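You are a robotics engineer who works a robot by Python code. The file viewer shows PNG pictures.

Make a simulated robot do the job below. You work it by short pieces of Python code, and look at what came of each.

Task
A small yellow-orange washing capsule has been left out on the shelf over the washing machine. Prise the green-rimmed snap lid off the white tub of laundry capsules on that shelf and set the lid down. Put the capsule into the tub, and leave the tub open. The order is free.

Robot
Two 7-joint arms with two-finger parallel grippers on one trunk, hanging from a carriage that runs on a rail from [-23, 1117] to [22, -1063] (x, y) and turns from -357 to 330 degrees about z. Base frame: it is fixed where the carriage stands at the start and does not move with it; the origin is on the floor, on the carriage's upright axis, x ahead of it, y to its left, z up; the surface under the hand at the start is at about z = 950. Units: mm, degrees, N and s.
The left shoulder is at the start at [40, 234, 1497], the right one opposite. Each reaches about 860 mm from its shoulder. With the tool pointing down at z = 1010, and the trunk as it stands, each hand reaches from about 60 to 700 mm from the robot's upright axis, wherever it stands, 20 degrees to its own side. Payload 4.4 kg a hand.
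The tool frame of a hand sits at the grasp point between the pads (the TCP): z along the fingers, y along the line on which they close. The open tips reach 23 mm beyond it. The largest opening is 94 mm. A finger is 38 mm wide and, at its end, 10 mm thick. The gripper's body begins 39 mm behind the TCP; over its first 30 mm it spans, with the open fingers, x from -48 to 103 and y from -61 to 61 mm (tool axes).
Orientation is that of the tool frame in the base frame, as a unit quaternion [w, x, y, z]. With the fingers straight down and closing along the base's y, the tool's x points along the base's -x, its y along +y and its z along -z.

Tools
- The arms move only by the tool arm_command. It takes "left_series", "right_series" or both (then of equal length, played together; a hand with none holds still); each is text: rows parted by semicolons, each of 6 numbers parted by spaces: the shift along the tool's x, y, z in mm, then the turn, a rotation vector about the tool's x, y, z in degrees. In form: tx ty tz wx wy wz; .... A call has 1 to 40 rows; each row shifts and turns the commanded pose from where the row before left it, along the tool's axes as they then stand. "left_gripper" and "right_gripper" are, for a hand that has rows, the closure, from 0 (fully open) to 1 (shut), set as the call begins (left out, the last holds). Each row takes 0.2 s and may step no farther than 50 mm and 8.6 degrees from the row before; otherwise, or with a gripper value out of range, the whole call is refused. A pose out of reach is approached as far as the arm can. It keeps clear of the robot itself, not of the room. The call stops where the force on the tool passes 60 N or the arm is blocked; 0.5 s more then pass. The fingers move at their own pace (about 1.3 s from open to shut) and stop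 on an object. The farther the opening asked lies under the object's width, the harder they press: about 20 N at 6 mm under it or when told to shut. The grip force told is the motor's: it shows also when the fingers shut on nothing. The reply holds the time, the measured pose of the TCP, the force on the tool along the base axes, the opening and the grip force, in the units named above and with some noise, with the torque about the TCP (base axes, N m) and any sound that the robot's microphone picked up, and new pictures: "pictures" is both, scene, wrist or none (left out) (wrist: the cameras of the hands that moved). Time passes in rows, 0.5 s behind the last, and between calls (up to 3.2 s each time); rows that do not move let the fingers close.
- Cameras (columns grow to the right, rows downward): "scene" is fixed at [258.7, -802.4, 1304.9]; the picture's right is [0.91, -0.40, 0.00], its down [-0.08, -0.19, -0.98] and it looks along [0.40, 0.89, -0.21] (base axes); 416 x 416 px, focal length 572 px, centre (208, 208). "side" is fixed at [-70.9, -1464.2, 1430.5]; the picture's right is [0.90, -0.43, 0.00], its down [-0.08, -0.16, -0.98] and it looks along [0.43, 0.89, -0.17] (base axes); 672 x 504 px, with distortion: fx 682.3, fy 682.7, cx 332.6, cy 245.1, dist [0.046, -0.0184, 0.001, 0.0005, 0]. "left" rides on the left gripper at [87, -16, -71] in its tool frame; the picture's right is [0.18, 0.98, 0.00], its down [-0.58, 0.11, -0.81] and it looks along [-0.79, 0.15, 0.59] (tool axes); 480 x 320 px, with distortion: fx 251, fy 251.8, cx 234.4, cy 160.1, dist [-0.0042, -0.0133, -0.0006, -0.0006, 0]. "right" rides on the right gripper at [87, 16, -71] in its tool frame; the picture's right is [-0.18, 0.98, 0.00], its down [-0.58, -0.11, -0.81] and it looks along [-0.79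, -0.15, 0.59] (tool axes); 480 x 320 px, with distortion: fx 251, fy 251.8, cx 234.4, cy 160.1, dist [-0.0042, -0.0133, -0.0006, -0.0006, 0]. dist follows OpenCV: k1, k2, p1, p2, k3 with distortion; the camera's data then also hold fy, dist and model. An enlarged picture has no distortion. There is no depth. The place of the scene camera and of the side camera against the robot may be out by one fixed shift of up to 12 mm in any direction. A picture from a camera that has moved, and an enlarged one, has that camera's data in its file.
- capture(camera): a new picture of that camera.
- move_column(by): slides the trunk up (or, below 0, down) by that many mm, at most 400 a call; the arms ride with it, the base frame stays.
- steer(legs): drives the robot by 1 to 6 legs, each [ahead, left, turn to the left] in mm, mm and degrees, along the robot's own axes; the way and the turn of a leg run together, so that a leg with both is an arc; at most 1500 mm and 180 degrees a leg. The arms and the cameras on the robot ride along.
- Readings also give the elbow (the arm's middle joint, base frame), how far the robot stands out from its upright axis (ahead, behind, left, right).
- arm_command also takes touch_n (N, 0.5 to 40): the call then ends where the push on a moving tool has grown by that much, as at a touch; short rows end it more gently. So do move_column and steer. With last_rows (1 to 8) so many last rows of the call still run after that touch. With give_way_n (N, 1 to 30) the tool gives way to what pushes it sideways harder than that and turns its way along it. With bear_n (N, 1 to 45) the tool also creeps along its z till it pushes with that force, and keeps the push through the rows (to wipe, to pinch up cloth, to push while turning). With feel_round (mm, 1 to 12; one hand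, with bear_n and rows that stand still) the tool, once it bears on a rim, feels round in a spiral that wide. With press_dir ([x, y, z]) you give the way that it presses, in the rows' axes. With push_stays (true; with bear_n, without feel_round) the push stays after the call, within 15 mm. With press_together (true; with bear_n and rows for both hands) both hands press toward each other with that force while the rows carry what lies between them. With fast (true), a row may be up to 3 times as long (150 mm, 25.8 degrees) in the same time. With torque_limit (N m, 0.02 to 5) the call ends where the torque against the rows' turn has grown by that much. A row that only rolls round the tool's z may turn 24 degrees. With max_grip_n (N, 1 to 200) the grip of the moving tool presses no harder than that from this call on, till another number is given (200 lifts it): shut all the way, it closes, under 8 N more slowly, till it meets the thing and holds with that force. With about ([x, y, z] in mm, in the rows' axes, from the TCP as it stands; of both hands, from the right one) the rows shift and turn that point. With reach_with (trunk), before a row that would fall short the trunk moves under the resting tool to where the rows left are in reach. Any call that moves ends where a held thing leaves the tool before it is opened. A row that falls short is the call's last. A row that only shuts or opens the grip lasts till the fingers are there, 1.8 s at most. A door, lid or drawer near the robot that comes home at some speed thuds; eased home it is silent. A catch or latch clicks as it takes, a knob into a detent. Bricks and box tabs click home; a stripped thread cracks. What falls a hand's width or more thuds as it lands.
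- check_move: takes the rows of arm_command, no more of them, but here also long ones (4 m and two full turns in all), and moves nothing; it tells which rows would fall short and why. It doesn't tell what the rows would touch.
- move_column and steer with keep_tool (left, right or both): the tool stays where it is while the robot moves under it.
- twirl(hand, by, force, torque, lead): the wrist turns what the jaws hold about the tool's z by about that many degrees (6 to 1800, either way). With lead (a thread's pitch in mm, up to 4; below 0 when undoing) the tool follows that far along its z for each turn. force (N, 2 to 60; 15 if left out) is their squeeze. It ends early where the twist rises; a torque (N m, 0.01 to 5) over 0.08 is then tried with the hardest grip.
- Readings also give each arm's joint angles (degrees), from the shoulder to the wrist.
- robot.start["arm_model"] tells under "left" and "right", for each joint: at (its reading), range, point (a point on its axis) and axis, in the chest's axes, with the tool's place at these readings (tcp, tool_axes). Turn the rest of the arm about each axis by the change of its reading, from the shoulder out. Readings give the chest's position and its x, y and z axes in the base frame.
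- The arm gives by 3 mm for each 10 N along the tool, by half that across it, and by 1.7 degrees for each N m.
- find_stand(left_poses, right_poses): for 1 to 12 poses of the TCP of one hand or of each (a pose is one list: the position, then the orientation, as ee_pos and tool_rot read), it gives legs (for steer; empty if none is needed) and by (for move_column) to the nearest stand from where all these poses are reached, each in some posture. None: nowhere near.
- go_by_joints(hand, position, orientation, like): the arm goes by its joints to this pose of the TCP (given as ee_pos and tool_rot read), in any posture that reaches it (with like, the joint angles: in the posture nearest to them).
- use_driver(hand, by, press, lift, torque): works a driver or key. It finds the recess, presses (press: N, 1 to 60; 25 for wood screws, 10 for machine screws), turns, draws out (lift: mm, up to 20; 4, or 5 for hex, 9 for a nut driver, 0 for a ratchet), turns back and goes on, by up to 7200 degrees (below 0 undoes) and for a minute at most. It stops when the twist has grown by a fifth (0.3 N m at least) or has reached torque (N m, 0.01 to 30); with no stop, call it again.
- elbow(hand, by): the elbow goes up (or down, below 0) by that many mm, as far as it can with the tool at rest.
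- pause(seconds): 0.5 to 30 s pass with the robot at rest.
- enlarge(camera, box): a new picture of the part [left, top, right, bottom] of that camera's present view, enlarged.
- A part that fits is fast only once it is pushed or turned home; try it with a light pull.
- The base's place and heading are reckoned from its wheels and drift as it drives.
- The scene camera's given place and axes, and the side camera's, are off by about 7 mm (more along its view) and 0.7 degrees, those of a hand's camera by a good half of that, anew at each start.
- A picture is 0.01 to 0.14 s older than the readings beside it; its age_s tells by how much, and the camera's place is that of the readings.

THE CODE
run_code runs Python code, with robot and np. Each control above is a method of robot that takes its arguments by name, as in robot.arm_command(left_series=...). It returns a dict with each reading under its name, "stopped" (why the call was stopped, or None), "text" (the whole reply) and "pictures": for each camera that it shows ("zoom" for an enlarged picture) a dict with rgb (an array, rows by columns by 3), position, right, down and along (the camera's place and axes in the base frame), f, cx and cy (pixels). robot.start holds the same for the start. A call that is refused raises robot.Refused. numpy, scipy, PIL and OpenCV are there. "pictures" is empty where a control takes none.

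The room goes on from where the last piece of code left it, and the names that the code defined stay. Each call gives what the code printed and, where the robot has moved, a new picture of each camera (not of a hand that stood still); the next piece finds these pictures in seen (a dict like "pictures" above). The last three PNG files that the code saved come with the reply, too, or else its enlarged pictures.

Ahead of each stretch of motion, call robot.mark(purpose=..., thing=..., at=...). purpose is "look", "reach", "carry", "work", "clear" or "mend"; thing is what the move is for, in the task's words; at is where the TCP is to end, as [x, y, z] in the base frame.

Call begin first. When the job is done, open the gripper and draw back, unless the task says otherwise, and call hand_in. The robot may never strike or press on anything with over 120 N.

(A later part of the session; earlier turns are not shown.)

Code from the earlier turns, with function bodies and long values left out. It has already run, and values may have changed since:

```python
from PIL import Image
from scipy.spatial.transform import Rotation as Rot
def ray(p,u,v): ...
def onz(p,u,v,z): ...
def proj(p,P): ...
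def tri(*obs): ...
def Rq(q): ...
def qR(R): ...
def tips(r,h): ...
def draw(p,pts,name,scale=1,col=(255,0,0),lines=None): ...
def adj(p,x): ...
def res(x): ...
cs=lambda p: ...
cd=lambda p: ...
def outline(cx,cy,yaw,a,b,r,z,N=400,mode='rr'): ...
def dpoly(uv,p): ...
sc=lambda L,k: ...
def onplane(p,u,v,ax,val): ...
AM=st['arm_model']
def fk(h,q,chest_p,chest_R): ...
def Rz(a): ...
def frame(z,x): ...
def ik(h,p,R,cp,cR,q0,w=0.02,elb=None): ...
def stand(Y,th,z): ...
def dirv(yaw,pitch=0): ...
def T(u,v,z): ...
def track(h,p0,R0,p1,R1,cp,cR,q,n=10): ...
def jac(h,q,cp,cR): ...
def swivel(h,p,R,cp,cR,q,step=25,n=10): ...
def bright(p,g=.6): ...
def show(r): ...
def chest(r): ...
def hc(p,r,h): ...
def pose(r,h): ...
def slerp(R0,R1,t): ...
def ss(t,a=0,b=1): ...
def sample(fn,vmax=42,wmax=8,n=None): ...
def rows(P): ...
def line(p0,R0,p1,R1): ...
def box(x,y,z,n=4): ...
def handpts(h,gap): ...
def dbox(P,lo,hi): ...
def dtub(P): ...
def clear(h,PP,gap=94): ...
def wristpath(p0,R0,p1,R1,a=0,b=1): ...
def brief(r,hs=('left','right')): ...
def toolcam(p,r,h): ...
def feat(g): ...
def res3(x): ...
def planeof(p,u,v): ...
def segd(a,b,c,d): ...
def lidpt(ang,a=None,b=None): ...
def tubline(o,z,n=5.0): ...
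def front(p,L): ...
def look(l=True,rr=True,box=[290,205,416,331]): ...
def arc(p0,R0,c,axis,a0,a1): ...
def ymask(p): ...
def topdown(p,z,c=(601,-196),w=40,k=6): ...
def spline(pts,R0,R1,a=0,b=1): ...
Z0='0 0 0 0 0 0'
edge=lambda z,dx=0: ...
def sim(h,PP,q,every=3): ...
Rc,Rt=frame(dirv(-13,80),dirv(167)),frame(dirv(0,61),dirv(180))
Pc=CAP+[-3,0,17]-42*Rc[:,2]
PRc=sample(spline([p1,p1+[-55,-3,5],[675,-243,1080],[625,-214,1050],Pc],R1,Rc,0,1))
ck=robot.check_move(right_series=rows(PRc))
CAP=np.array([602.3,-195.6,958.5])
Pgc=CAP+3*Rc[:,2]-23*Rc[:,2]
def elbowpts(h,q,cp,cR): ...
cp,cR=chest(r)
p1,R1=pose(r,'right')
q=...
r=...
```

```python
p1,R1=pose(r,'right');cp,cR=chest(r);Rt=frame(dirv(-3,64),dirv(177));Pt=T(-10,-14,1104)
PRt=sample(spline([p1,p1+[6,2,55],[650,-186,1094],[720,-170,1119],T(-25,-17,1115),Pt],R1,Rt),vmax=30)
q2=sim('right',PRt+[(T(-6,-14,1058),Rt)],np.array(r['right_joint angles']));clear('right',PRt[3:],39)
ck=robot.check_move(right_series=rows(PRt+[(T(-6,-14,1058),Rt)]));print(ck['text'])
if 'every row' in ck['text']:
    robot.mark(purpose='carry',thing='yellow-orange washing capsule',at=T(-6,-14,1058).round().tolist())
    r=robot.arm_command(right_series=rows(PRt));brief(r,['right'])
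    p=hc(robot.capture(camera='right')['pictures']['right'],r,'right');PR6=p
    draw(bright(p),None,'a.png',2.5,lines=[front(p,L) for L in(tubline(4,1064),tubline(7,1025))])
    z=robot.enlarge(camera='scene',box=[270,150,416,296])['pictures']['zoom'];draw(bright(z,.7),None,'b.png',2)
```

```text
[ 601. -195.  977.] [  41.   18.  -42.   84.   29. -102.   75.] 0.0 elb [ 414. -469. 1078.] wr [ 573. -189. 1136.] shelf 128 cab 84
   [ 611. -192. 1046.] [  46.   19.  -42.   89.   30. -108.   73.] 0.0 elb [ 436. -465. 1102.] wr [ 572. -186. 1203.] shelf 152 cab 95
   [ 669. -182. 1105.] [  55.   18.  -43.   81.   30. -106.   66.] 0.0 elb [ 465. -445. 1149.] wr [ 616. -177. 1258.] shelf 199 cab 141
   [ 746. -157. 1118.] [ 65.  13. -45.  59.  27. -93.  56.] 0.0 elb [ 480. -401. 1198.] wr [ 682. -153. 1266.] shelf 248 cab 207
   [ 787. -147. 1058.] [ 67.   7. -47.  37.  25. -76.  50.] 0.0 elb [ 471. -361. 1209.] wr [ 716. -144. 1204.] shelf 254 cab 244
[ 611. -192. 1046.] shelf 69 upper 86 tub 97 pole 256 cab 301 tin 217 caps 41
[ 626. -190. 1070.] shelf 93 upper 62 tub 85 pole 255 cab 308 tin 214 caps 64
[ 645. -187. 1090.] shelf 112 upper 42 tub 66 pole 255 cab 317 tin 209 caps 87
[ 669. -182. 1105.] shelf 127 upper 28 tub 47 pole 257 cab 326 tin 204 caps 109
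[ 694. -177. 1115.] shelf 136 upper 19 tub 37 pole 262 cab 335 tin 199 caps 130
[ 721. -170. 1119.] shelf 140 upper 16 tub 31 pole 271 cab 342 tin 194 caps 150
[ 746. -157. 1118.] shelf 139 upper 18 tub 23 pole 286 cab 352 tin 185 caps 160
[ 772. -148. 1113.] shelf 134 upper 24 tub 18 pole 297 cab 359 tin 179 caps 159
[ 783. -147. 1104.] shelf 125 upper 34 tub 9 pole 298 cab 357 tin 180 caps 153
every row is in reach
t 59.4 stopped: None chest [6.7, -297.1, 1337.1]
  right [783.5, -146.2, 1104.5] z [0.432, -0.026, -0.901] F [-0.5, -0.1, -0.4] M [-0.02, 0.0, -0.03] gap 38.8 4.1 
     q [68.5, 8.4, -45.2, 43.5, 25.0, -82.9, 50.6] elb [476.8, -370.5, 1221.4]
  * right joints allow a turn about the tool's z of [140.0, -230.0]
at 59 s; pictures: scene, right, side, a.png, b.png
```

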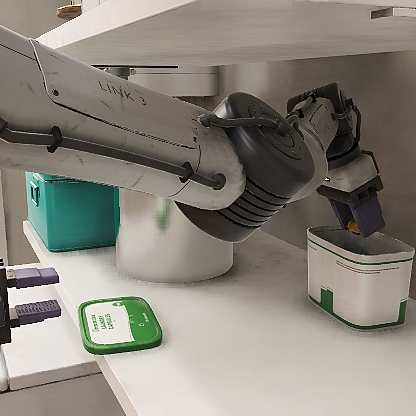

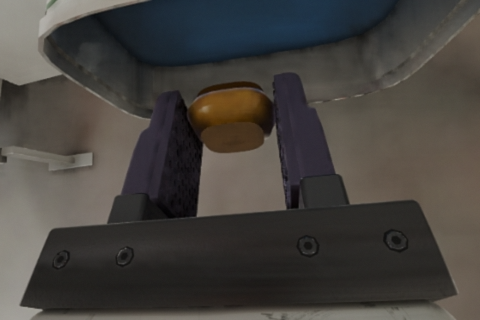

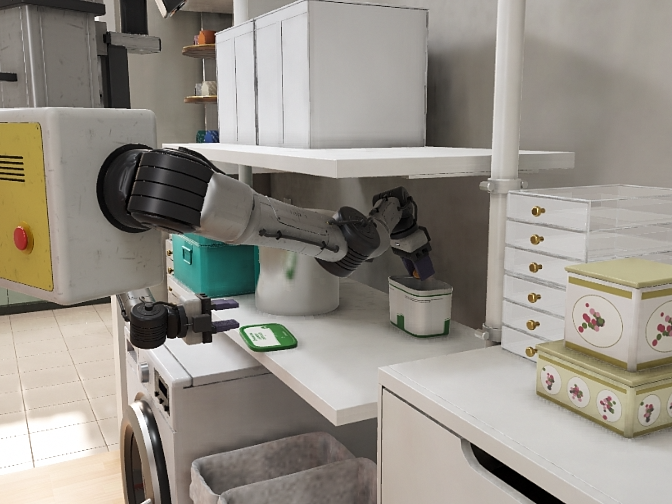

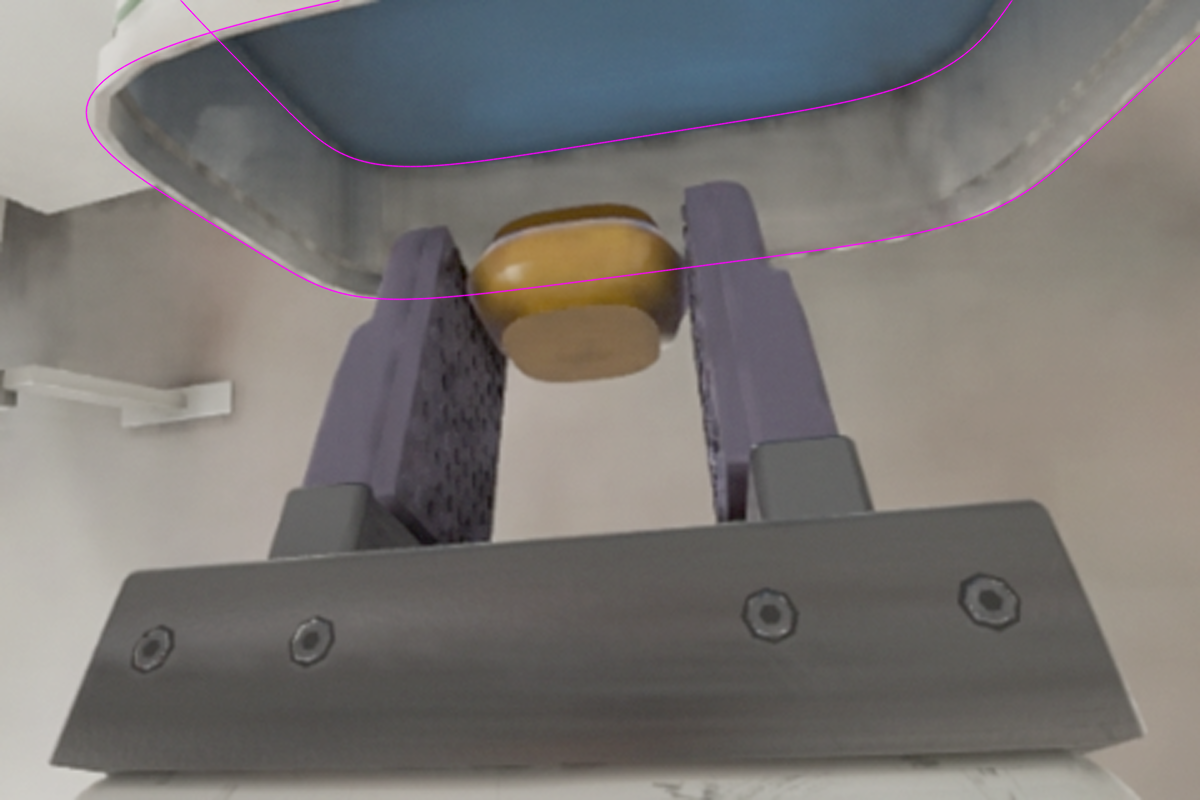

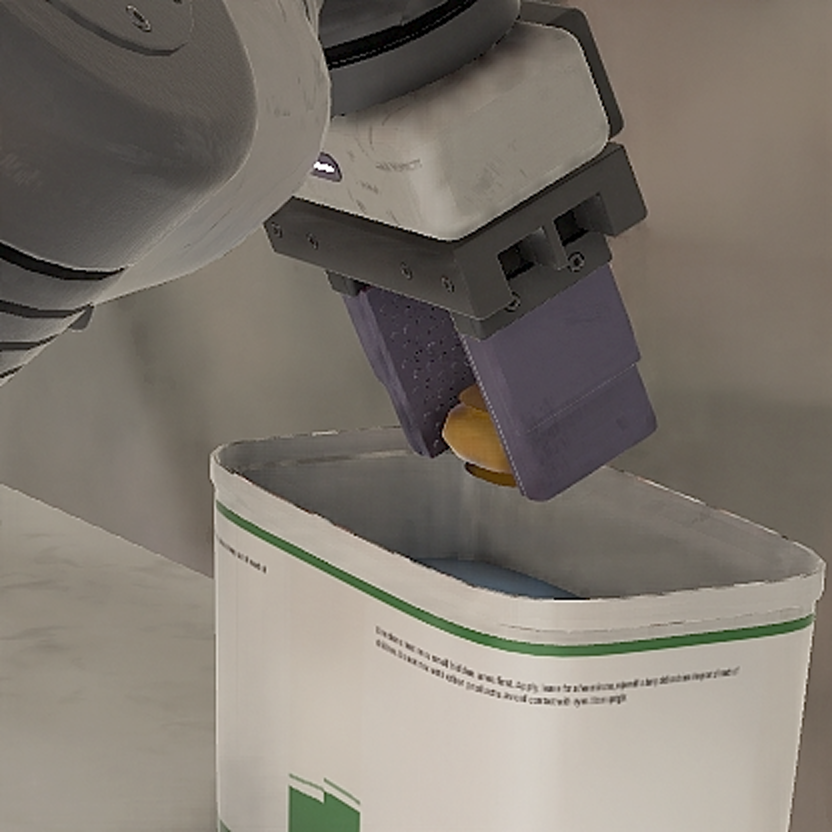

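```python
p1,R1=pose(r,'right');Pin=T(-6,-14,1055)
r=robot.arm_command(right_series=rows(sample(line(p1,R1,Pin,Rt),vmax=5)),touch_n=1.5);brief(r,['right'])
look(l=False,box=[270,170,416,316])
```

```text
t 61.9 stopped: None chest [6.7, -297.2, 1337.1]
  right [784.2, -149.7, 1053.3] z [0.438, -0.017, -0.899] F [0.3, 0.0, -0.3] M [0.01, 0.0, -0.02] gap 38.8 4.0 
     q [65.7, 7.1, -45.3, 38.9, 23.7, -76.2, 50.3] elb [470.3, -362.7, 1203.7]
  * right joints allow a turn about the tool's z of [130.0, -230.0]
at 62 s; pictures: scene, right, side, a.png, b.png
```

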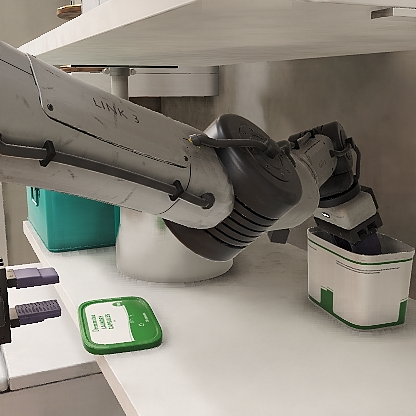

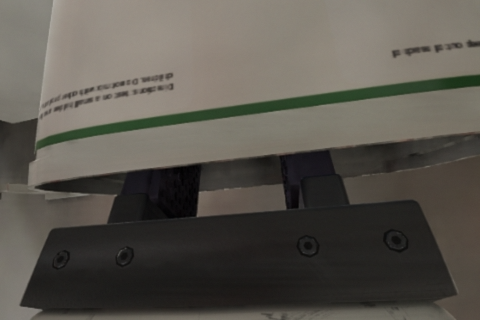

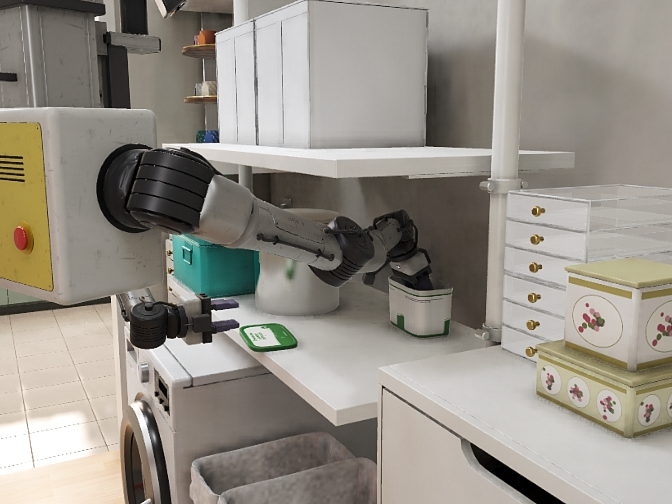

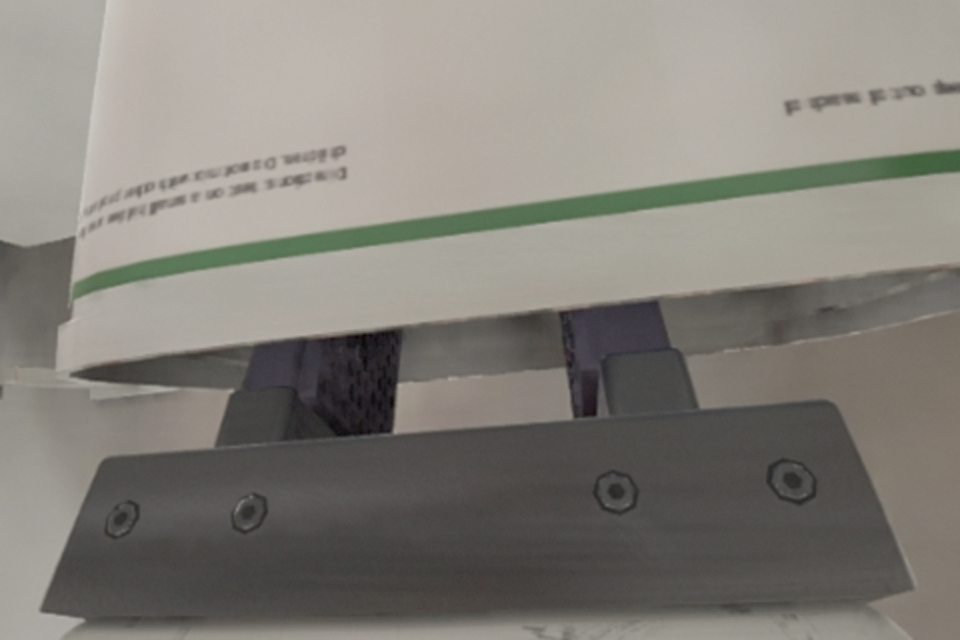

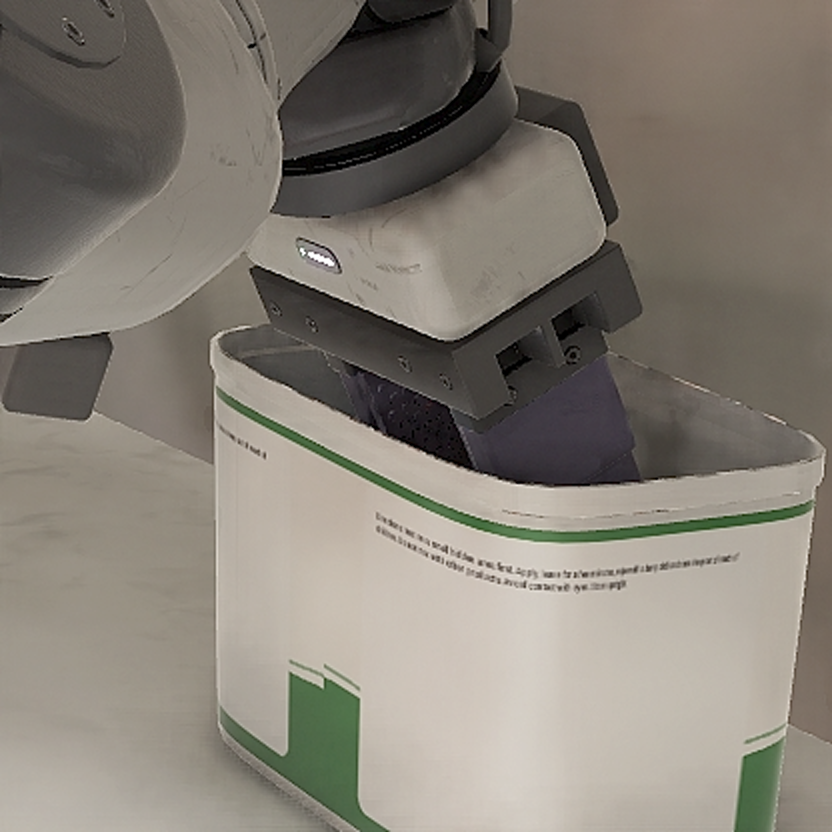

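```python
p1,R1=pose(r,'right');Rend=frame(dirv(-6,67),dirv(174));Pend=np.array([672.,-178,1121])
PP=[(p1,R1)]*4+sample(spline([p1,p1+[-3,0,42],p1+[-22,-3,64],Pend],R1,Rend),vmax=22);clear('right',PP[5:],60)
robot.mark(purpose='clear',thing='yellow-orange washing capsule',at=Pend.tolist())
r=robot.arm_command(right_series=rows(PP),right_gripper=0.36);brief(r)
look(l=False,box=[270,190,416,336])
z=robot.enlarge(camera='side',box=[160,170,520,440])['pictures']['zoom'];draw(z,None,'c.png');
```

```text
[ 784. -150. 1064.] shelf 85 upper 74 tub 0 pole 295 cab 348 tin 184 caps 119
[ 783. -150. 1084.] shelf 105 upper 53 tub 0 pole 295 cab 351 tin 183 caps 137
[ 777. -150. 1104.] shelf 125 upper 33 tub 9 pole 295 cab 355 tin 182 caps 153
[ 762. -153. 1117.] shelf 138 upper 19 tub 22 pole 292 cab 354 tin 183 caps 161
[ 742. -157. 1119.] shelf 140 upper 17 tub 24 pole 286 cab 351 tin 184 caps 159
[ 722. -163. 1120.] shelf 141 upper 16 tub 32 pole 279 cab 346 tin 186 caps 151
[ 702. -168. 1121.] shelf 142 upper 15 tub 40 pole 272 cab 340 tin 191 caps 139
[ 682. -175. 1121.] shelf 142 upper 15 tub 49 pole 265 cab 333 tin 196 caps 130
[ 672. -178. 1121.] shelf 142 upper 14 tub 54 pole 262 cab 330 tin 200 caps 126
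t 65.6 stopped: None chest [6.7, -297.2, 1337.4]
  left [330.4, -101.4, 1035.4] z [1.0, 0.021, -0.001] F [-0.4, -0.4, 0.6] M [0.02, 0.0, 0.0] gap 33.0 0.1 
     q [61.9, 28.1, -124.1, 125.3, -50.4, -89.7, 18.1] elb [140.0, 193.8, 1159.2]
  right [673.0, -176.2, 1122.2] z [0.394, -0.04, -0.918] F [-1.0, 0.7, 0.0] M [0.01, 0.03, 0.02] gap 60.0 0.1 
     q [57.2, 18.4, -44.9, 82.1, 27.8, -105.4, 65.8] elb [469.1, -447.0, 1157.9]
  * right joints allow a turn about the tool's z of [150.0, -260.0]
at 66 s; pictures: scene, right, side, a.png, b.png, c.png
```

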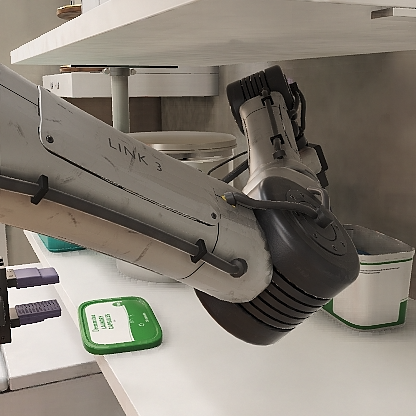

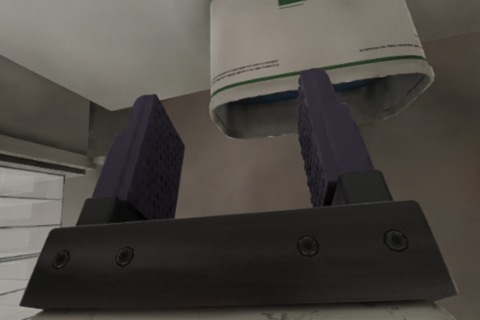

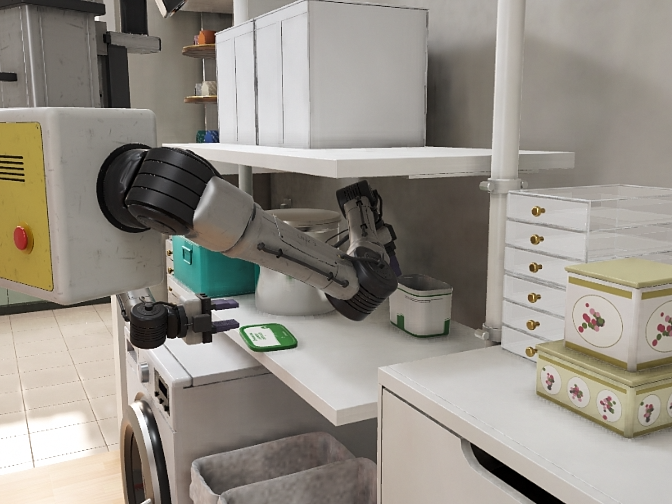

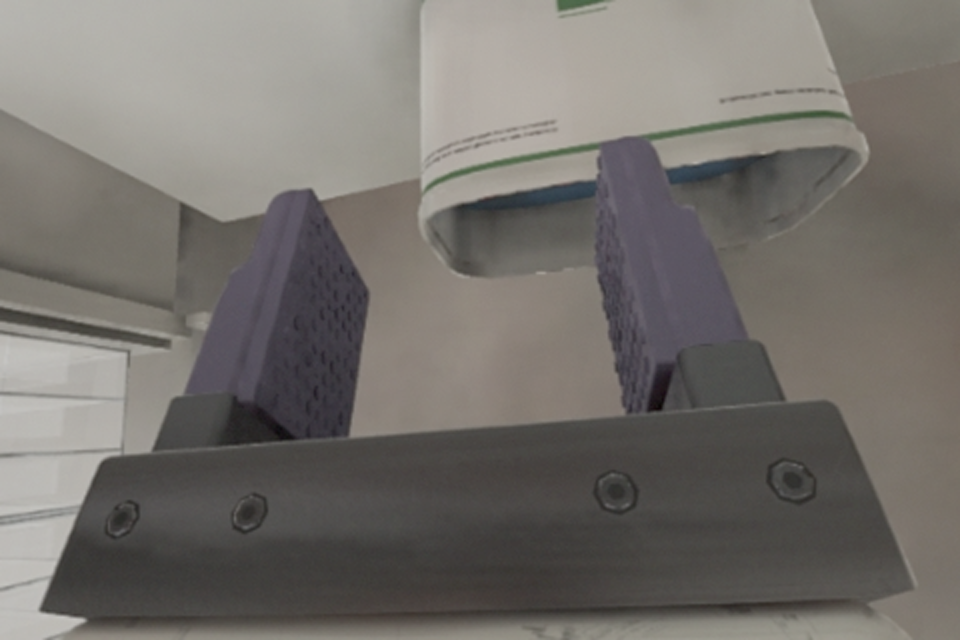

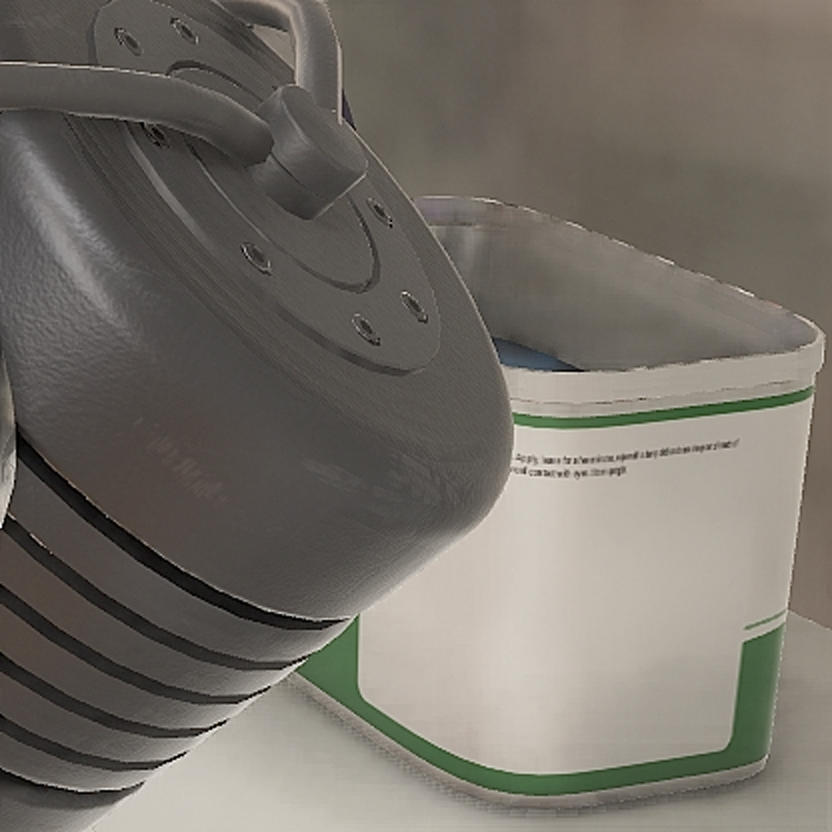

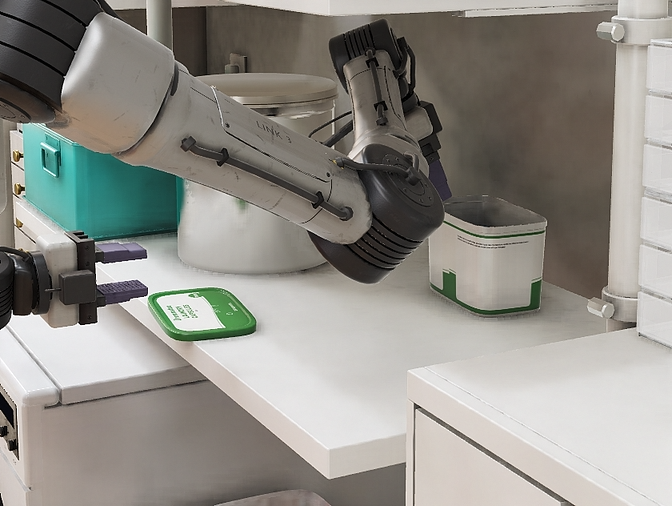

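```python
z=hc(robot.enlarge(camera='right',box=[240,50,375,140])['pictures']['zoom'],r,'right')
c=np.array([793.5,-149,1043]);draw(bright(z,.5),None,'a.png',2.5,lines=[outline(c[0],c[1],-3,13,13,4,1043,mode='se')])
z=cd(robot.enlarge(camera='side',box=[365,255,477,339])['pictures']['zoom']);draw(z,None,'b.png',1.5,lines=[outline(c[0],c[1],-3,13,13,4,1043,mode='se')])
draw(robot.capture(camera='left')['pictures']['left'],None,'c.png',2);
print(r['text'])
```

```text
time_s: 65.6
left_ee_pos: [330.4, -101.4, 1035.4]
left_tool_rot: [0.493, 0.496, 0.504, 0.506]
left_contact_force: [-0.4, -0.4, 0.6]
left_moment: [0.02, 0.0, 0.0]
left_finger_gap: 33.0
left_finger_force: 0.1
left_joint angles: [61.9, 28.1, -124.1, 125.3, -50.4, -89.7, 18.1]
left_elbow: [140.0, 193.8, 1159.2]
right_ee_pos: [673.0, -176.2, 1122.2]
right_tool_rot: [0.202, 0.05, 0.978, -0.01]
right_contact_force: [-1.0, 0.7, 0.0]
right_moment: [0.01, 0.03, 0.02]
right_finger_gap: 60.0
right_finger_force: 0.1
right_joint angles: [57.2, 18.4, -44.9, 82.1, 27.8, -105.4, 65.8]
right_elbow: [469.1, -447.0, 1157.9]
right joints allow a turn about the tool's z of: [150.0, -260.0]
trunk travel left (down, up): [-474.0, 296.0]
robot x, y, heading: [4.7, -298.7, 25.1]
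stands out: [696.0, 94.0, 466.0, 414.0]
chest position: [6.7, -297.2, 1337.4]
chest axes: [[0.9039, 0.4278, 0.0], [-0.4278, 0.9039, 0.0001], [0.0, -0.0001, 1.0]]
at 66 s; pictures: a.png, b.png, c.png
```

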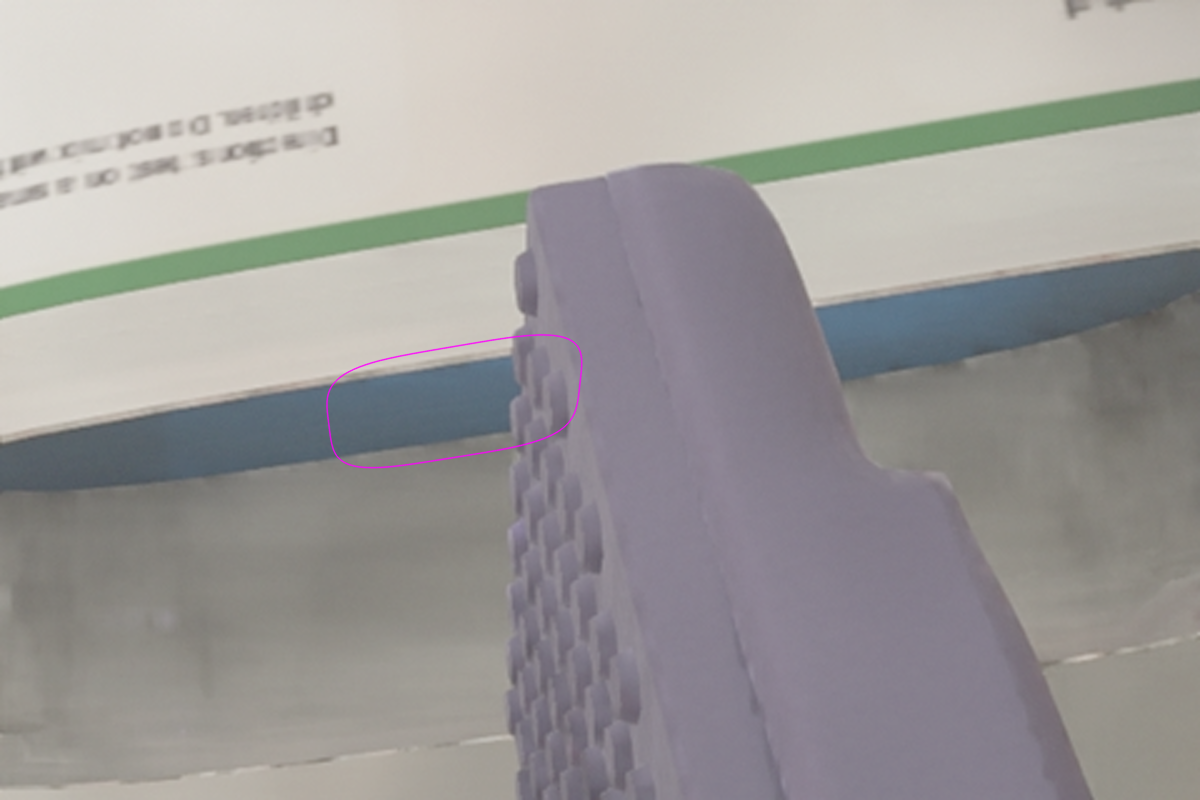

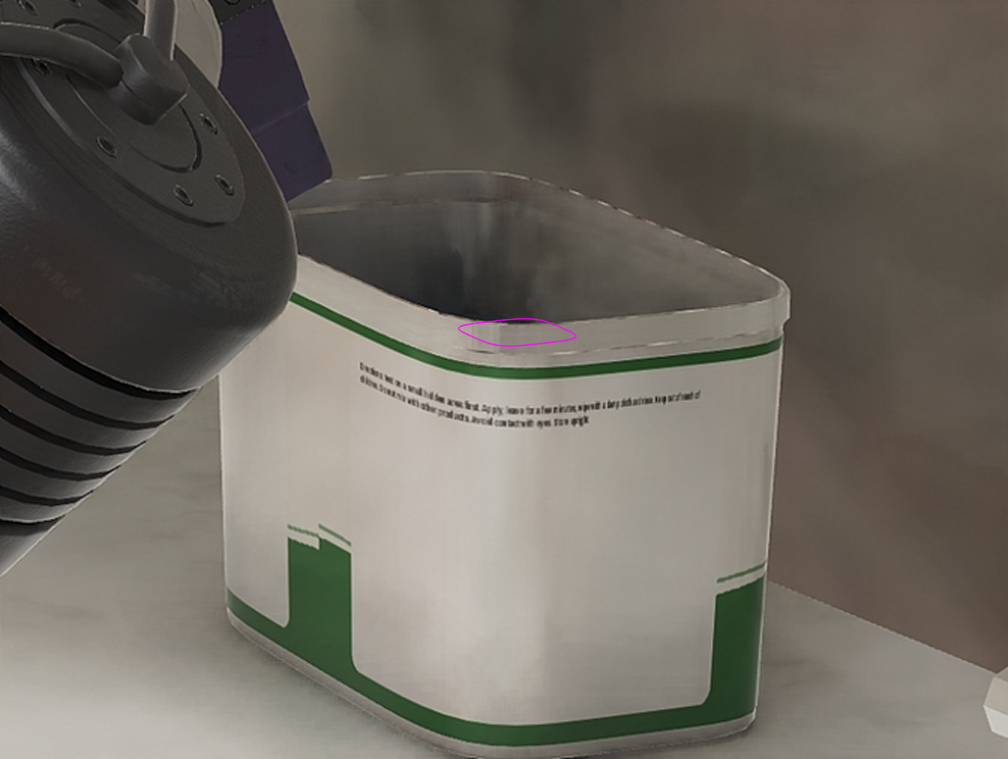

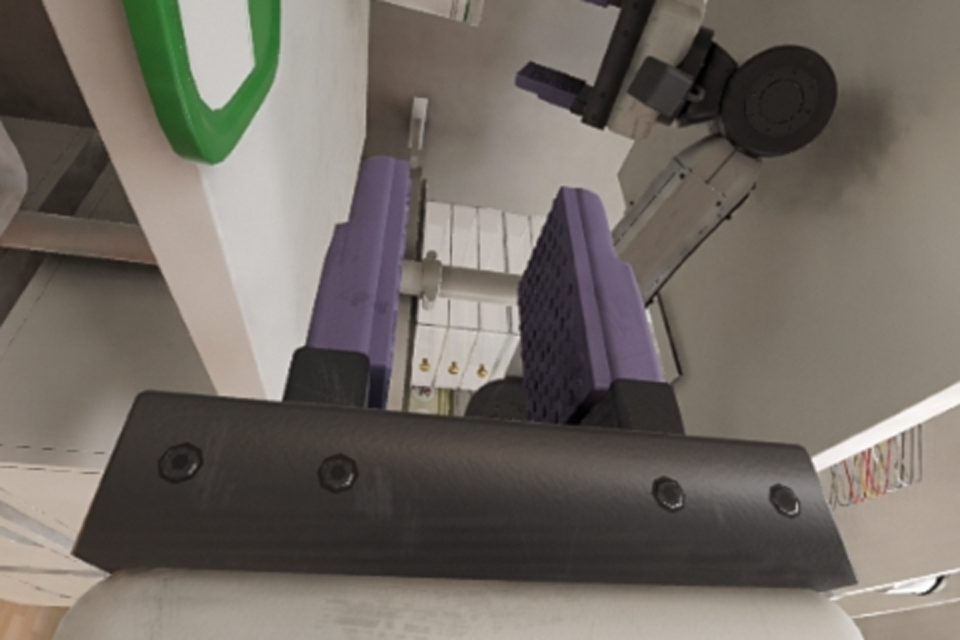

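Request:
hand_in()

```text
Handed in.
```

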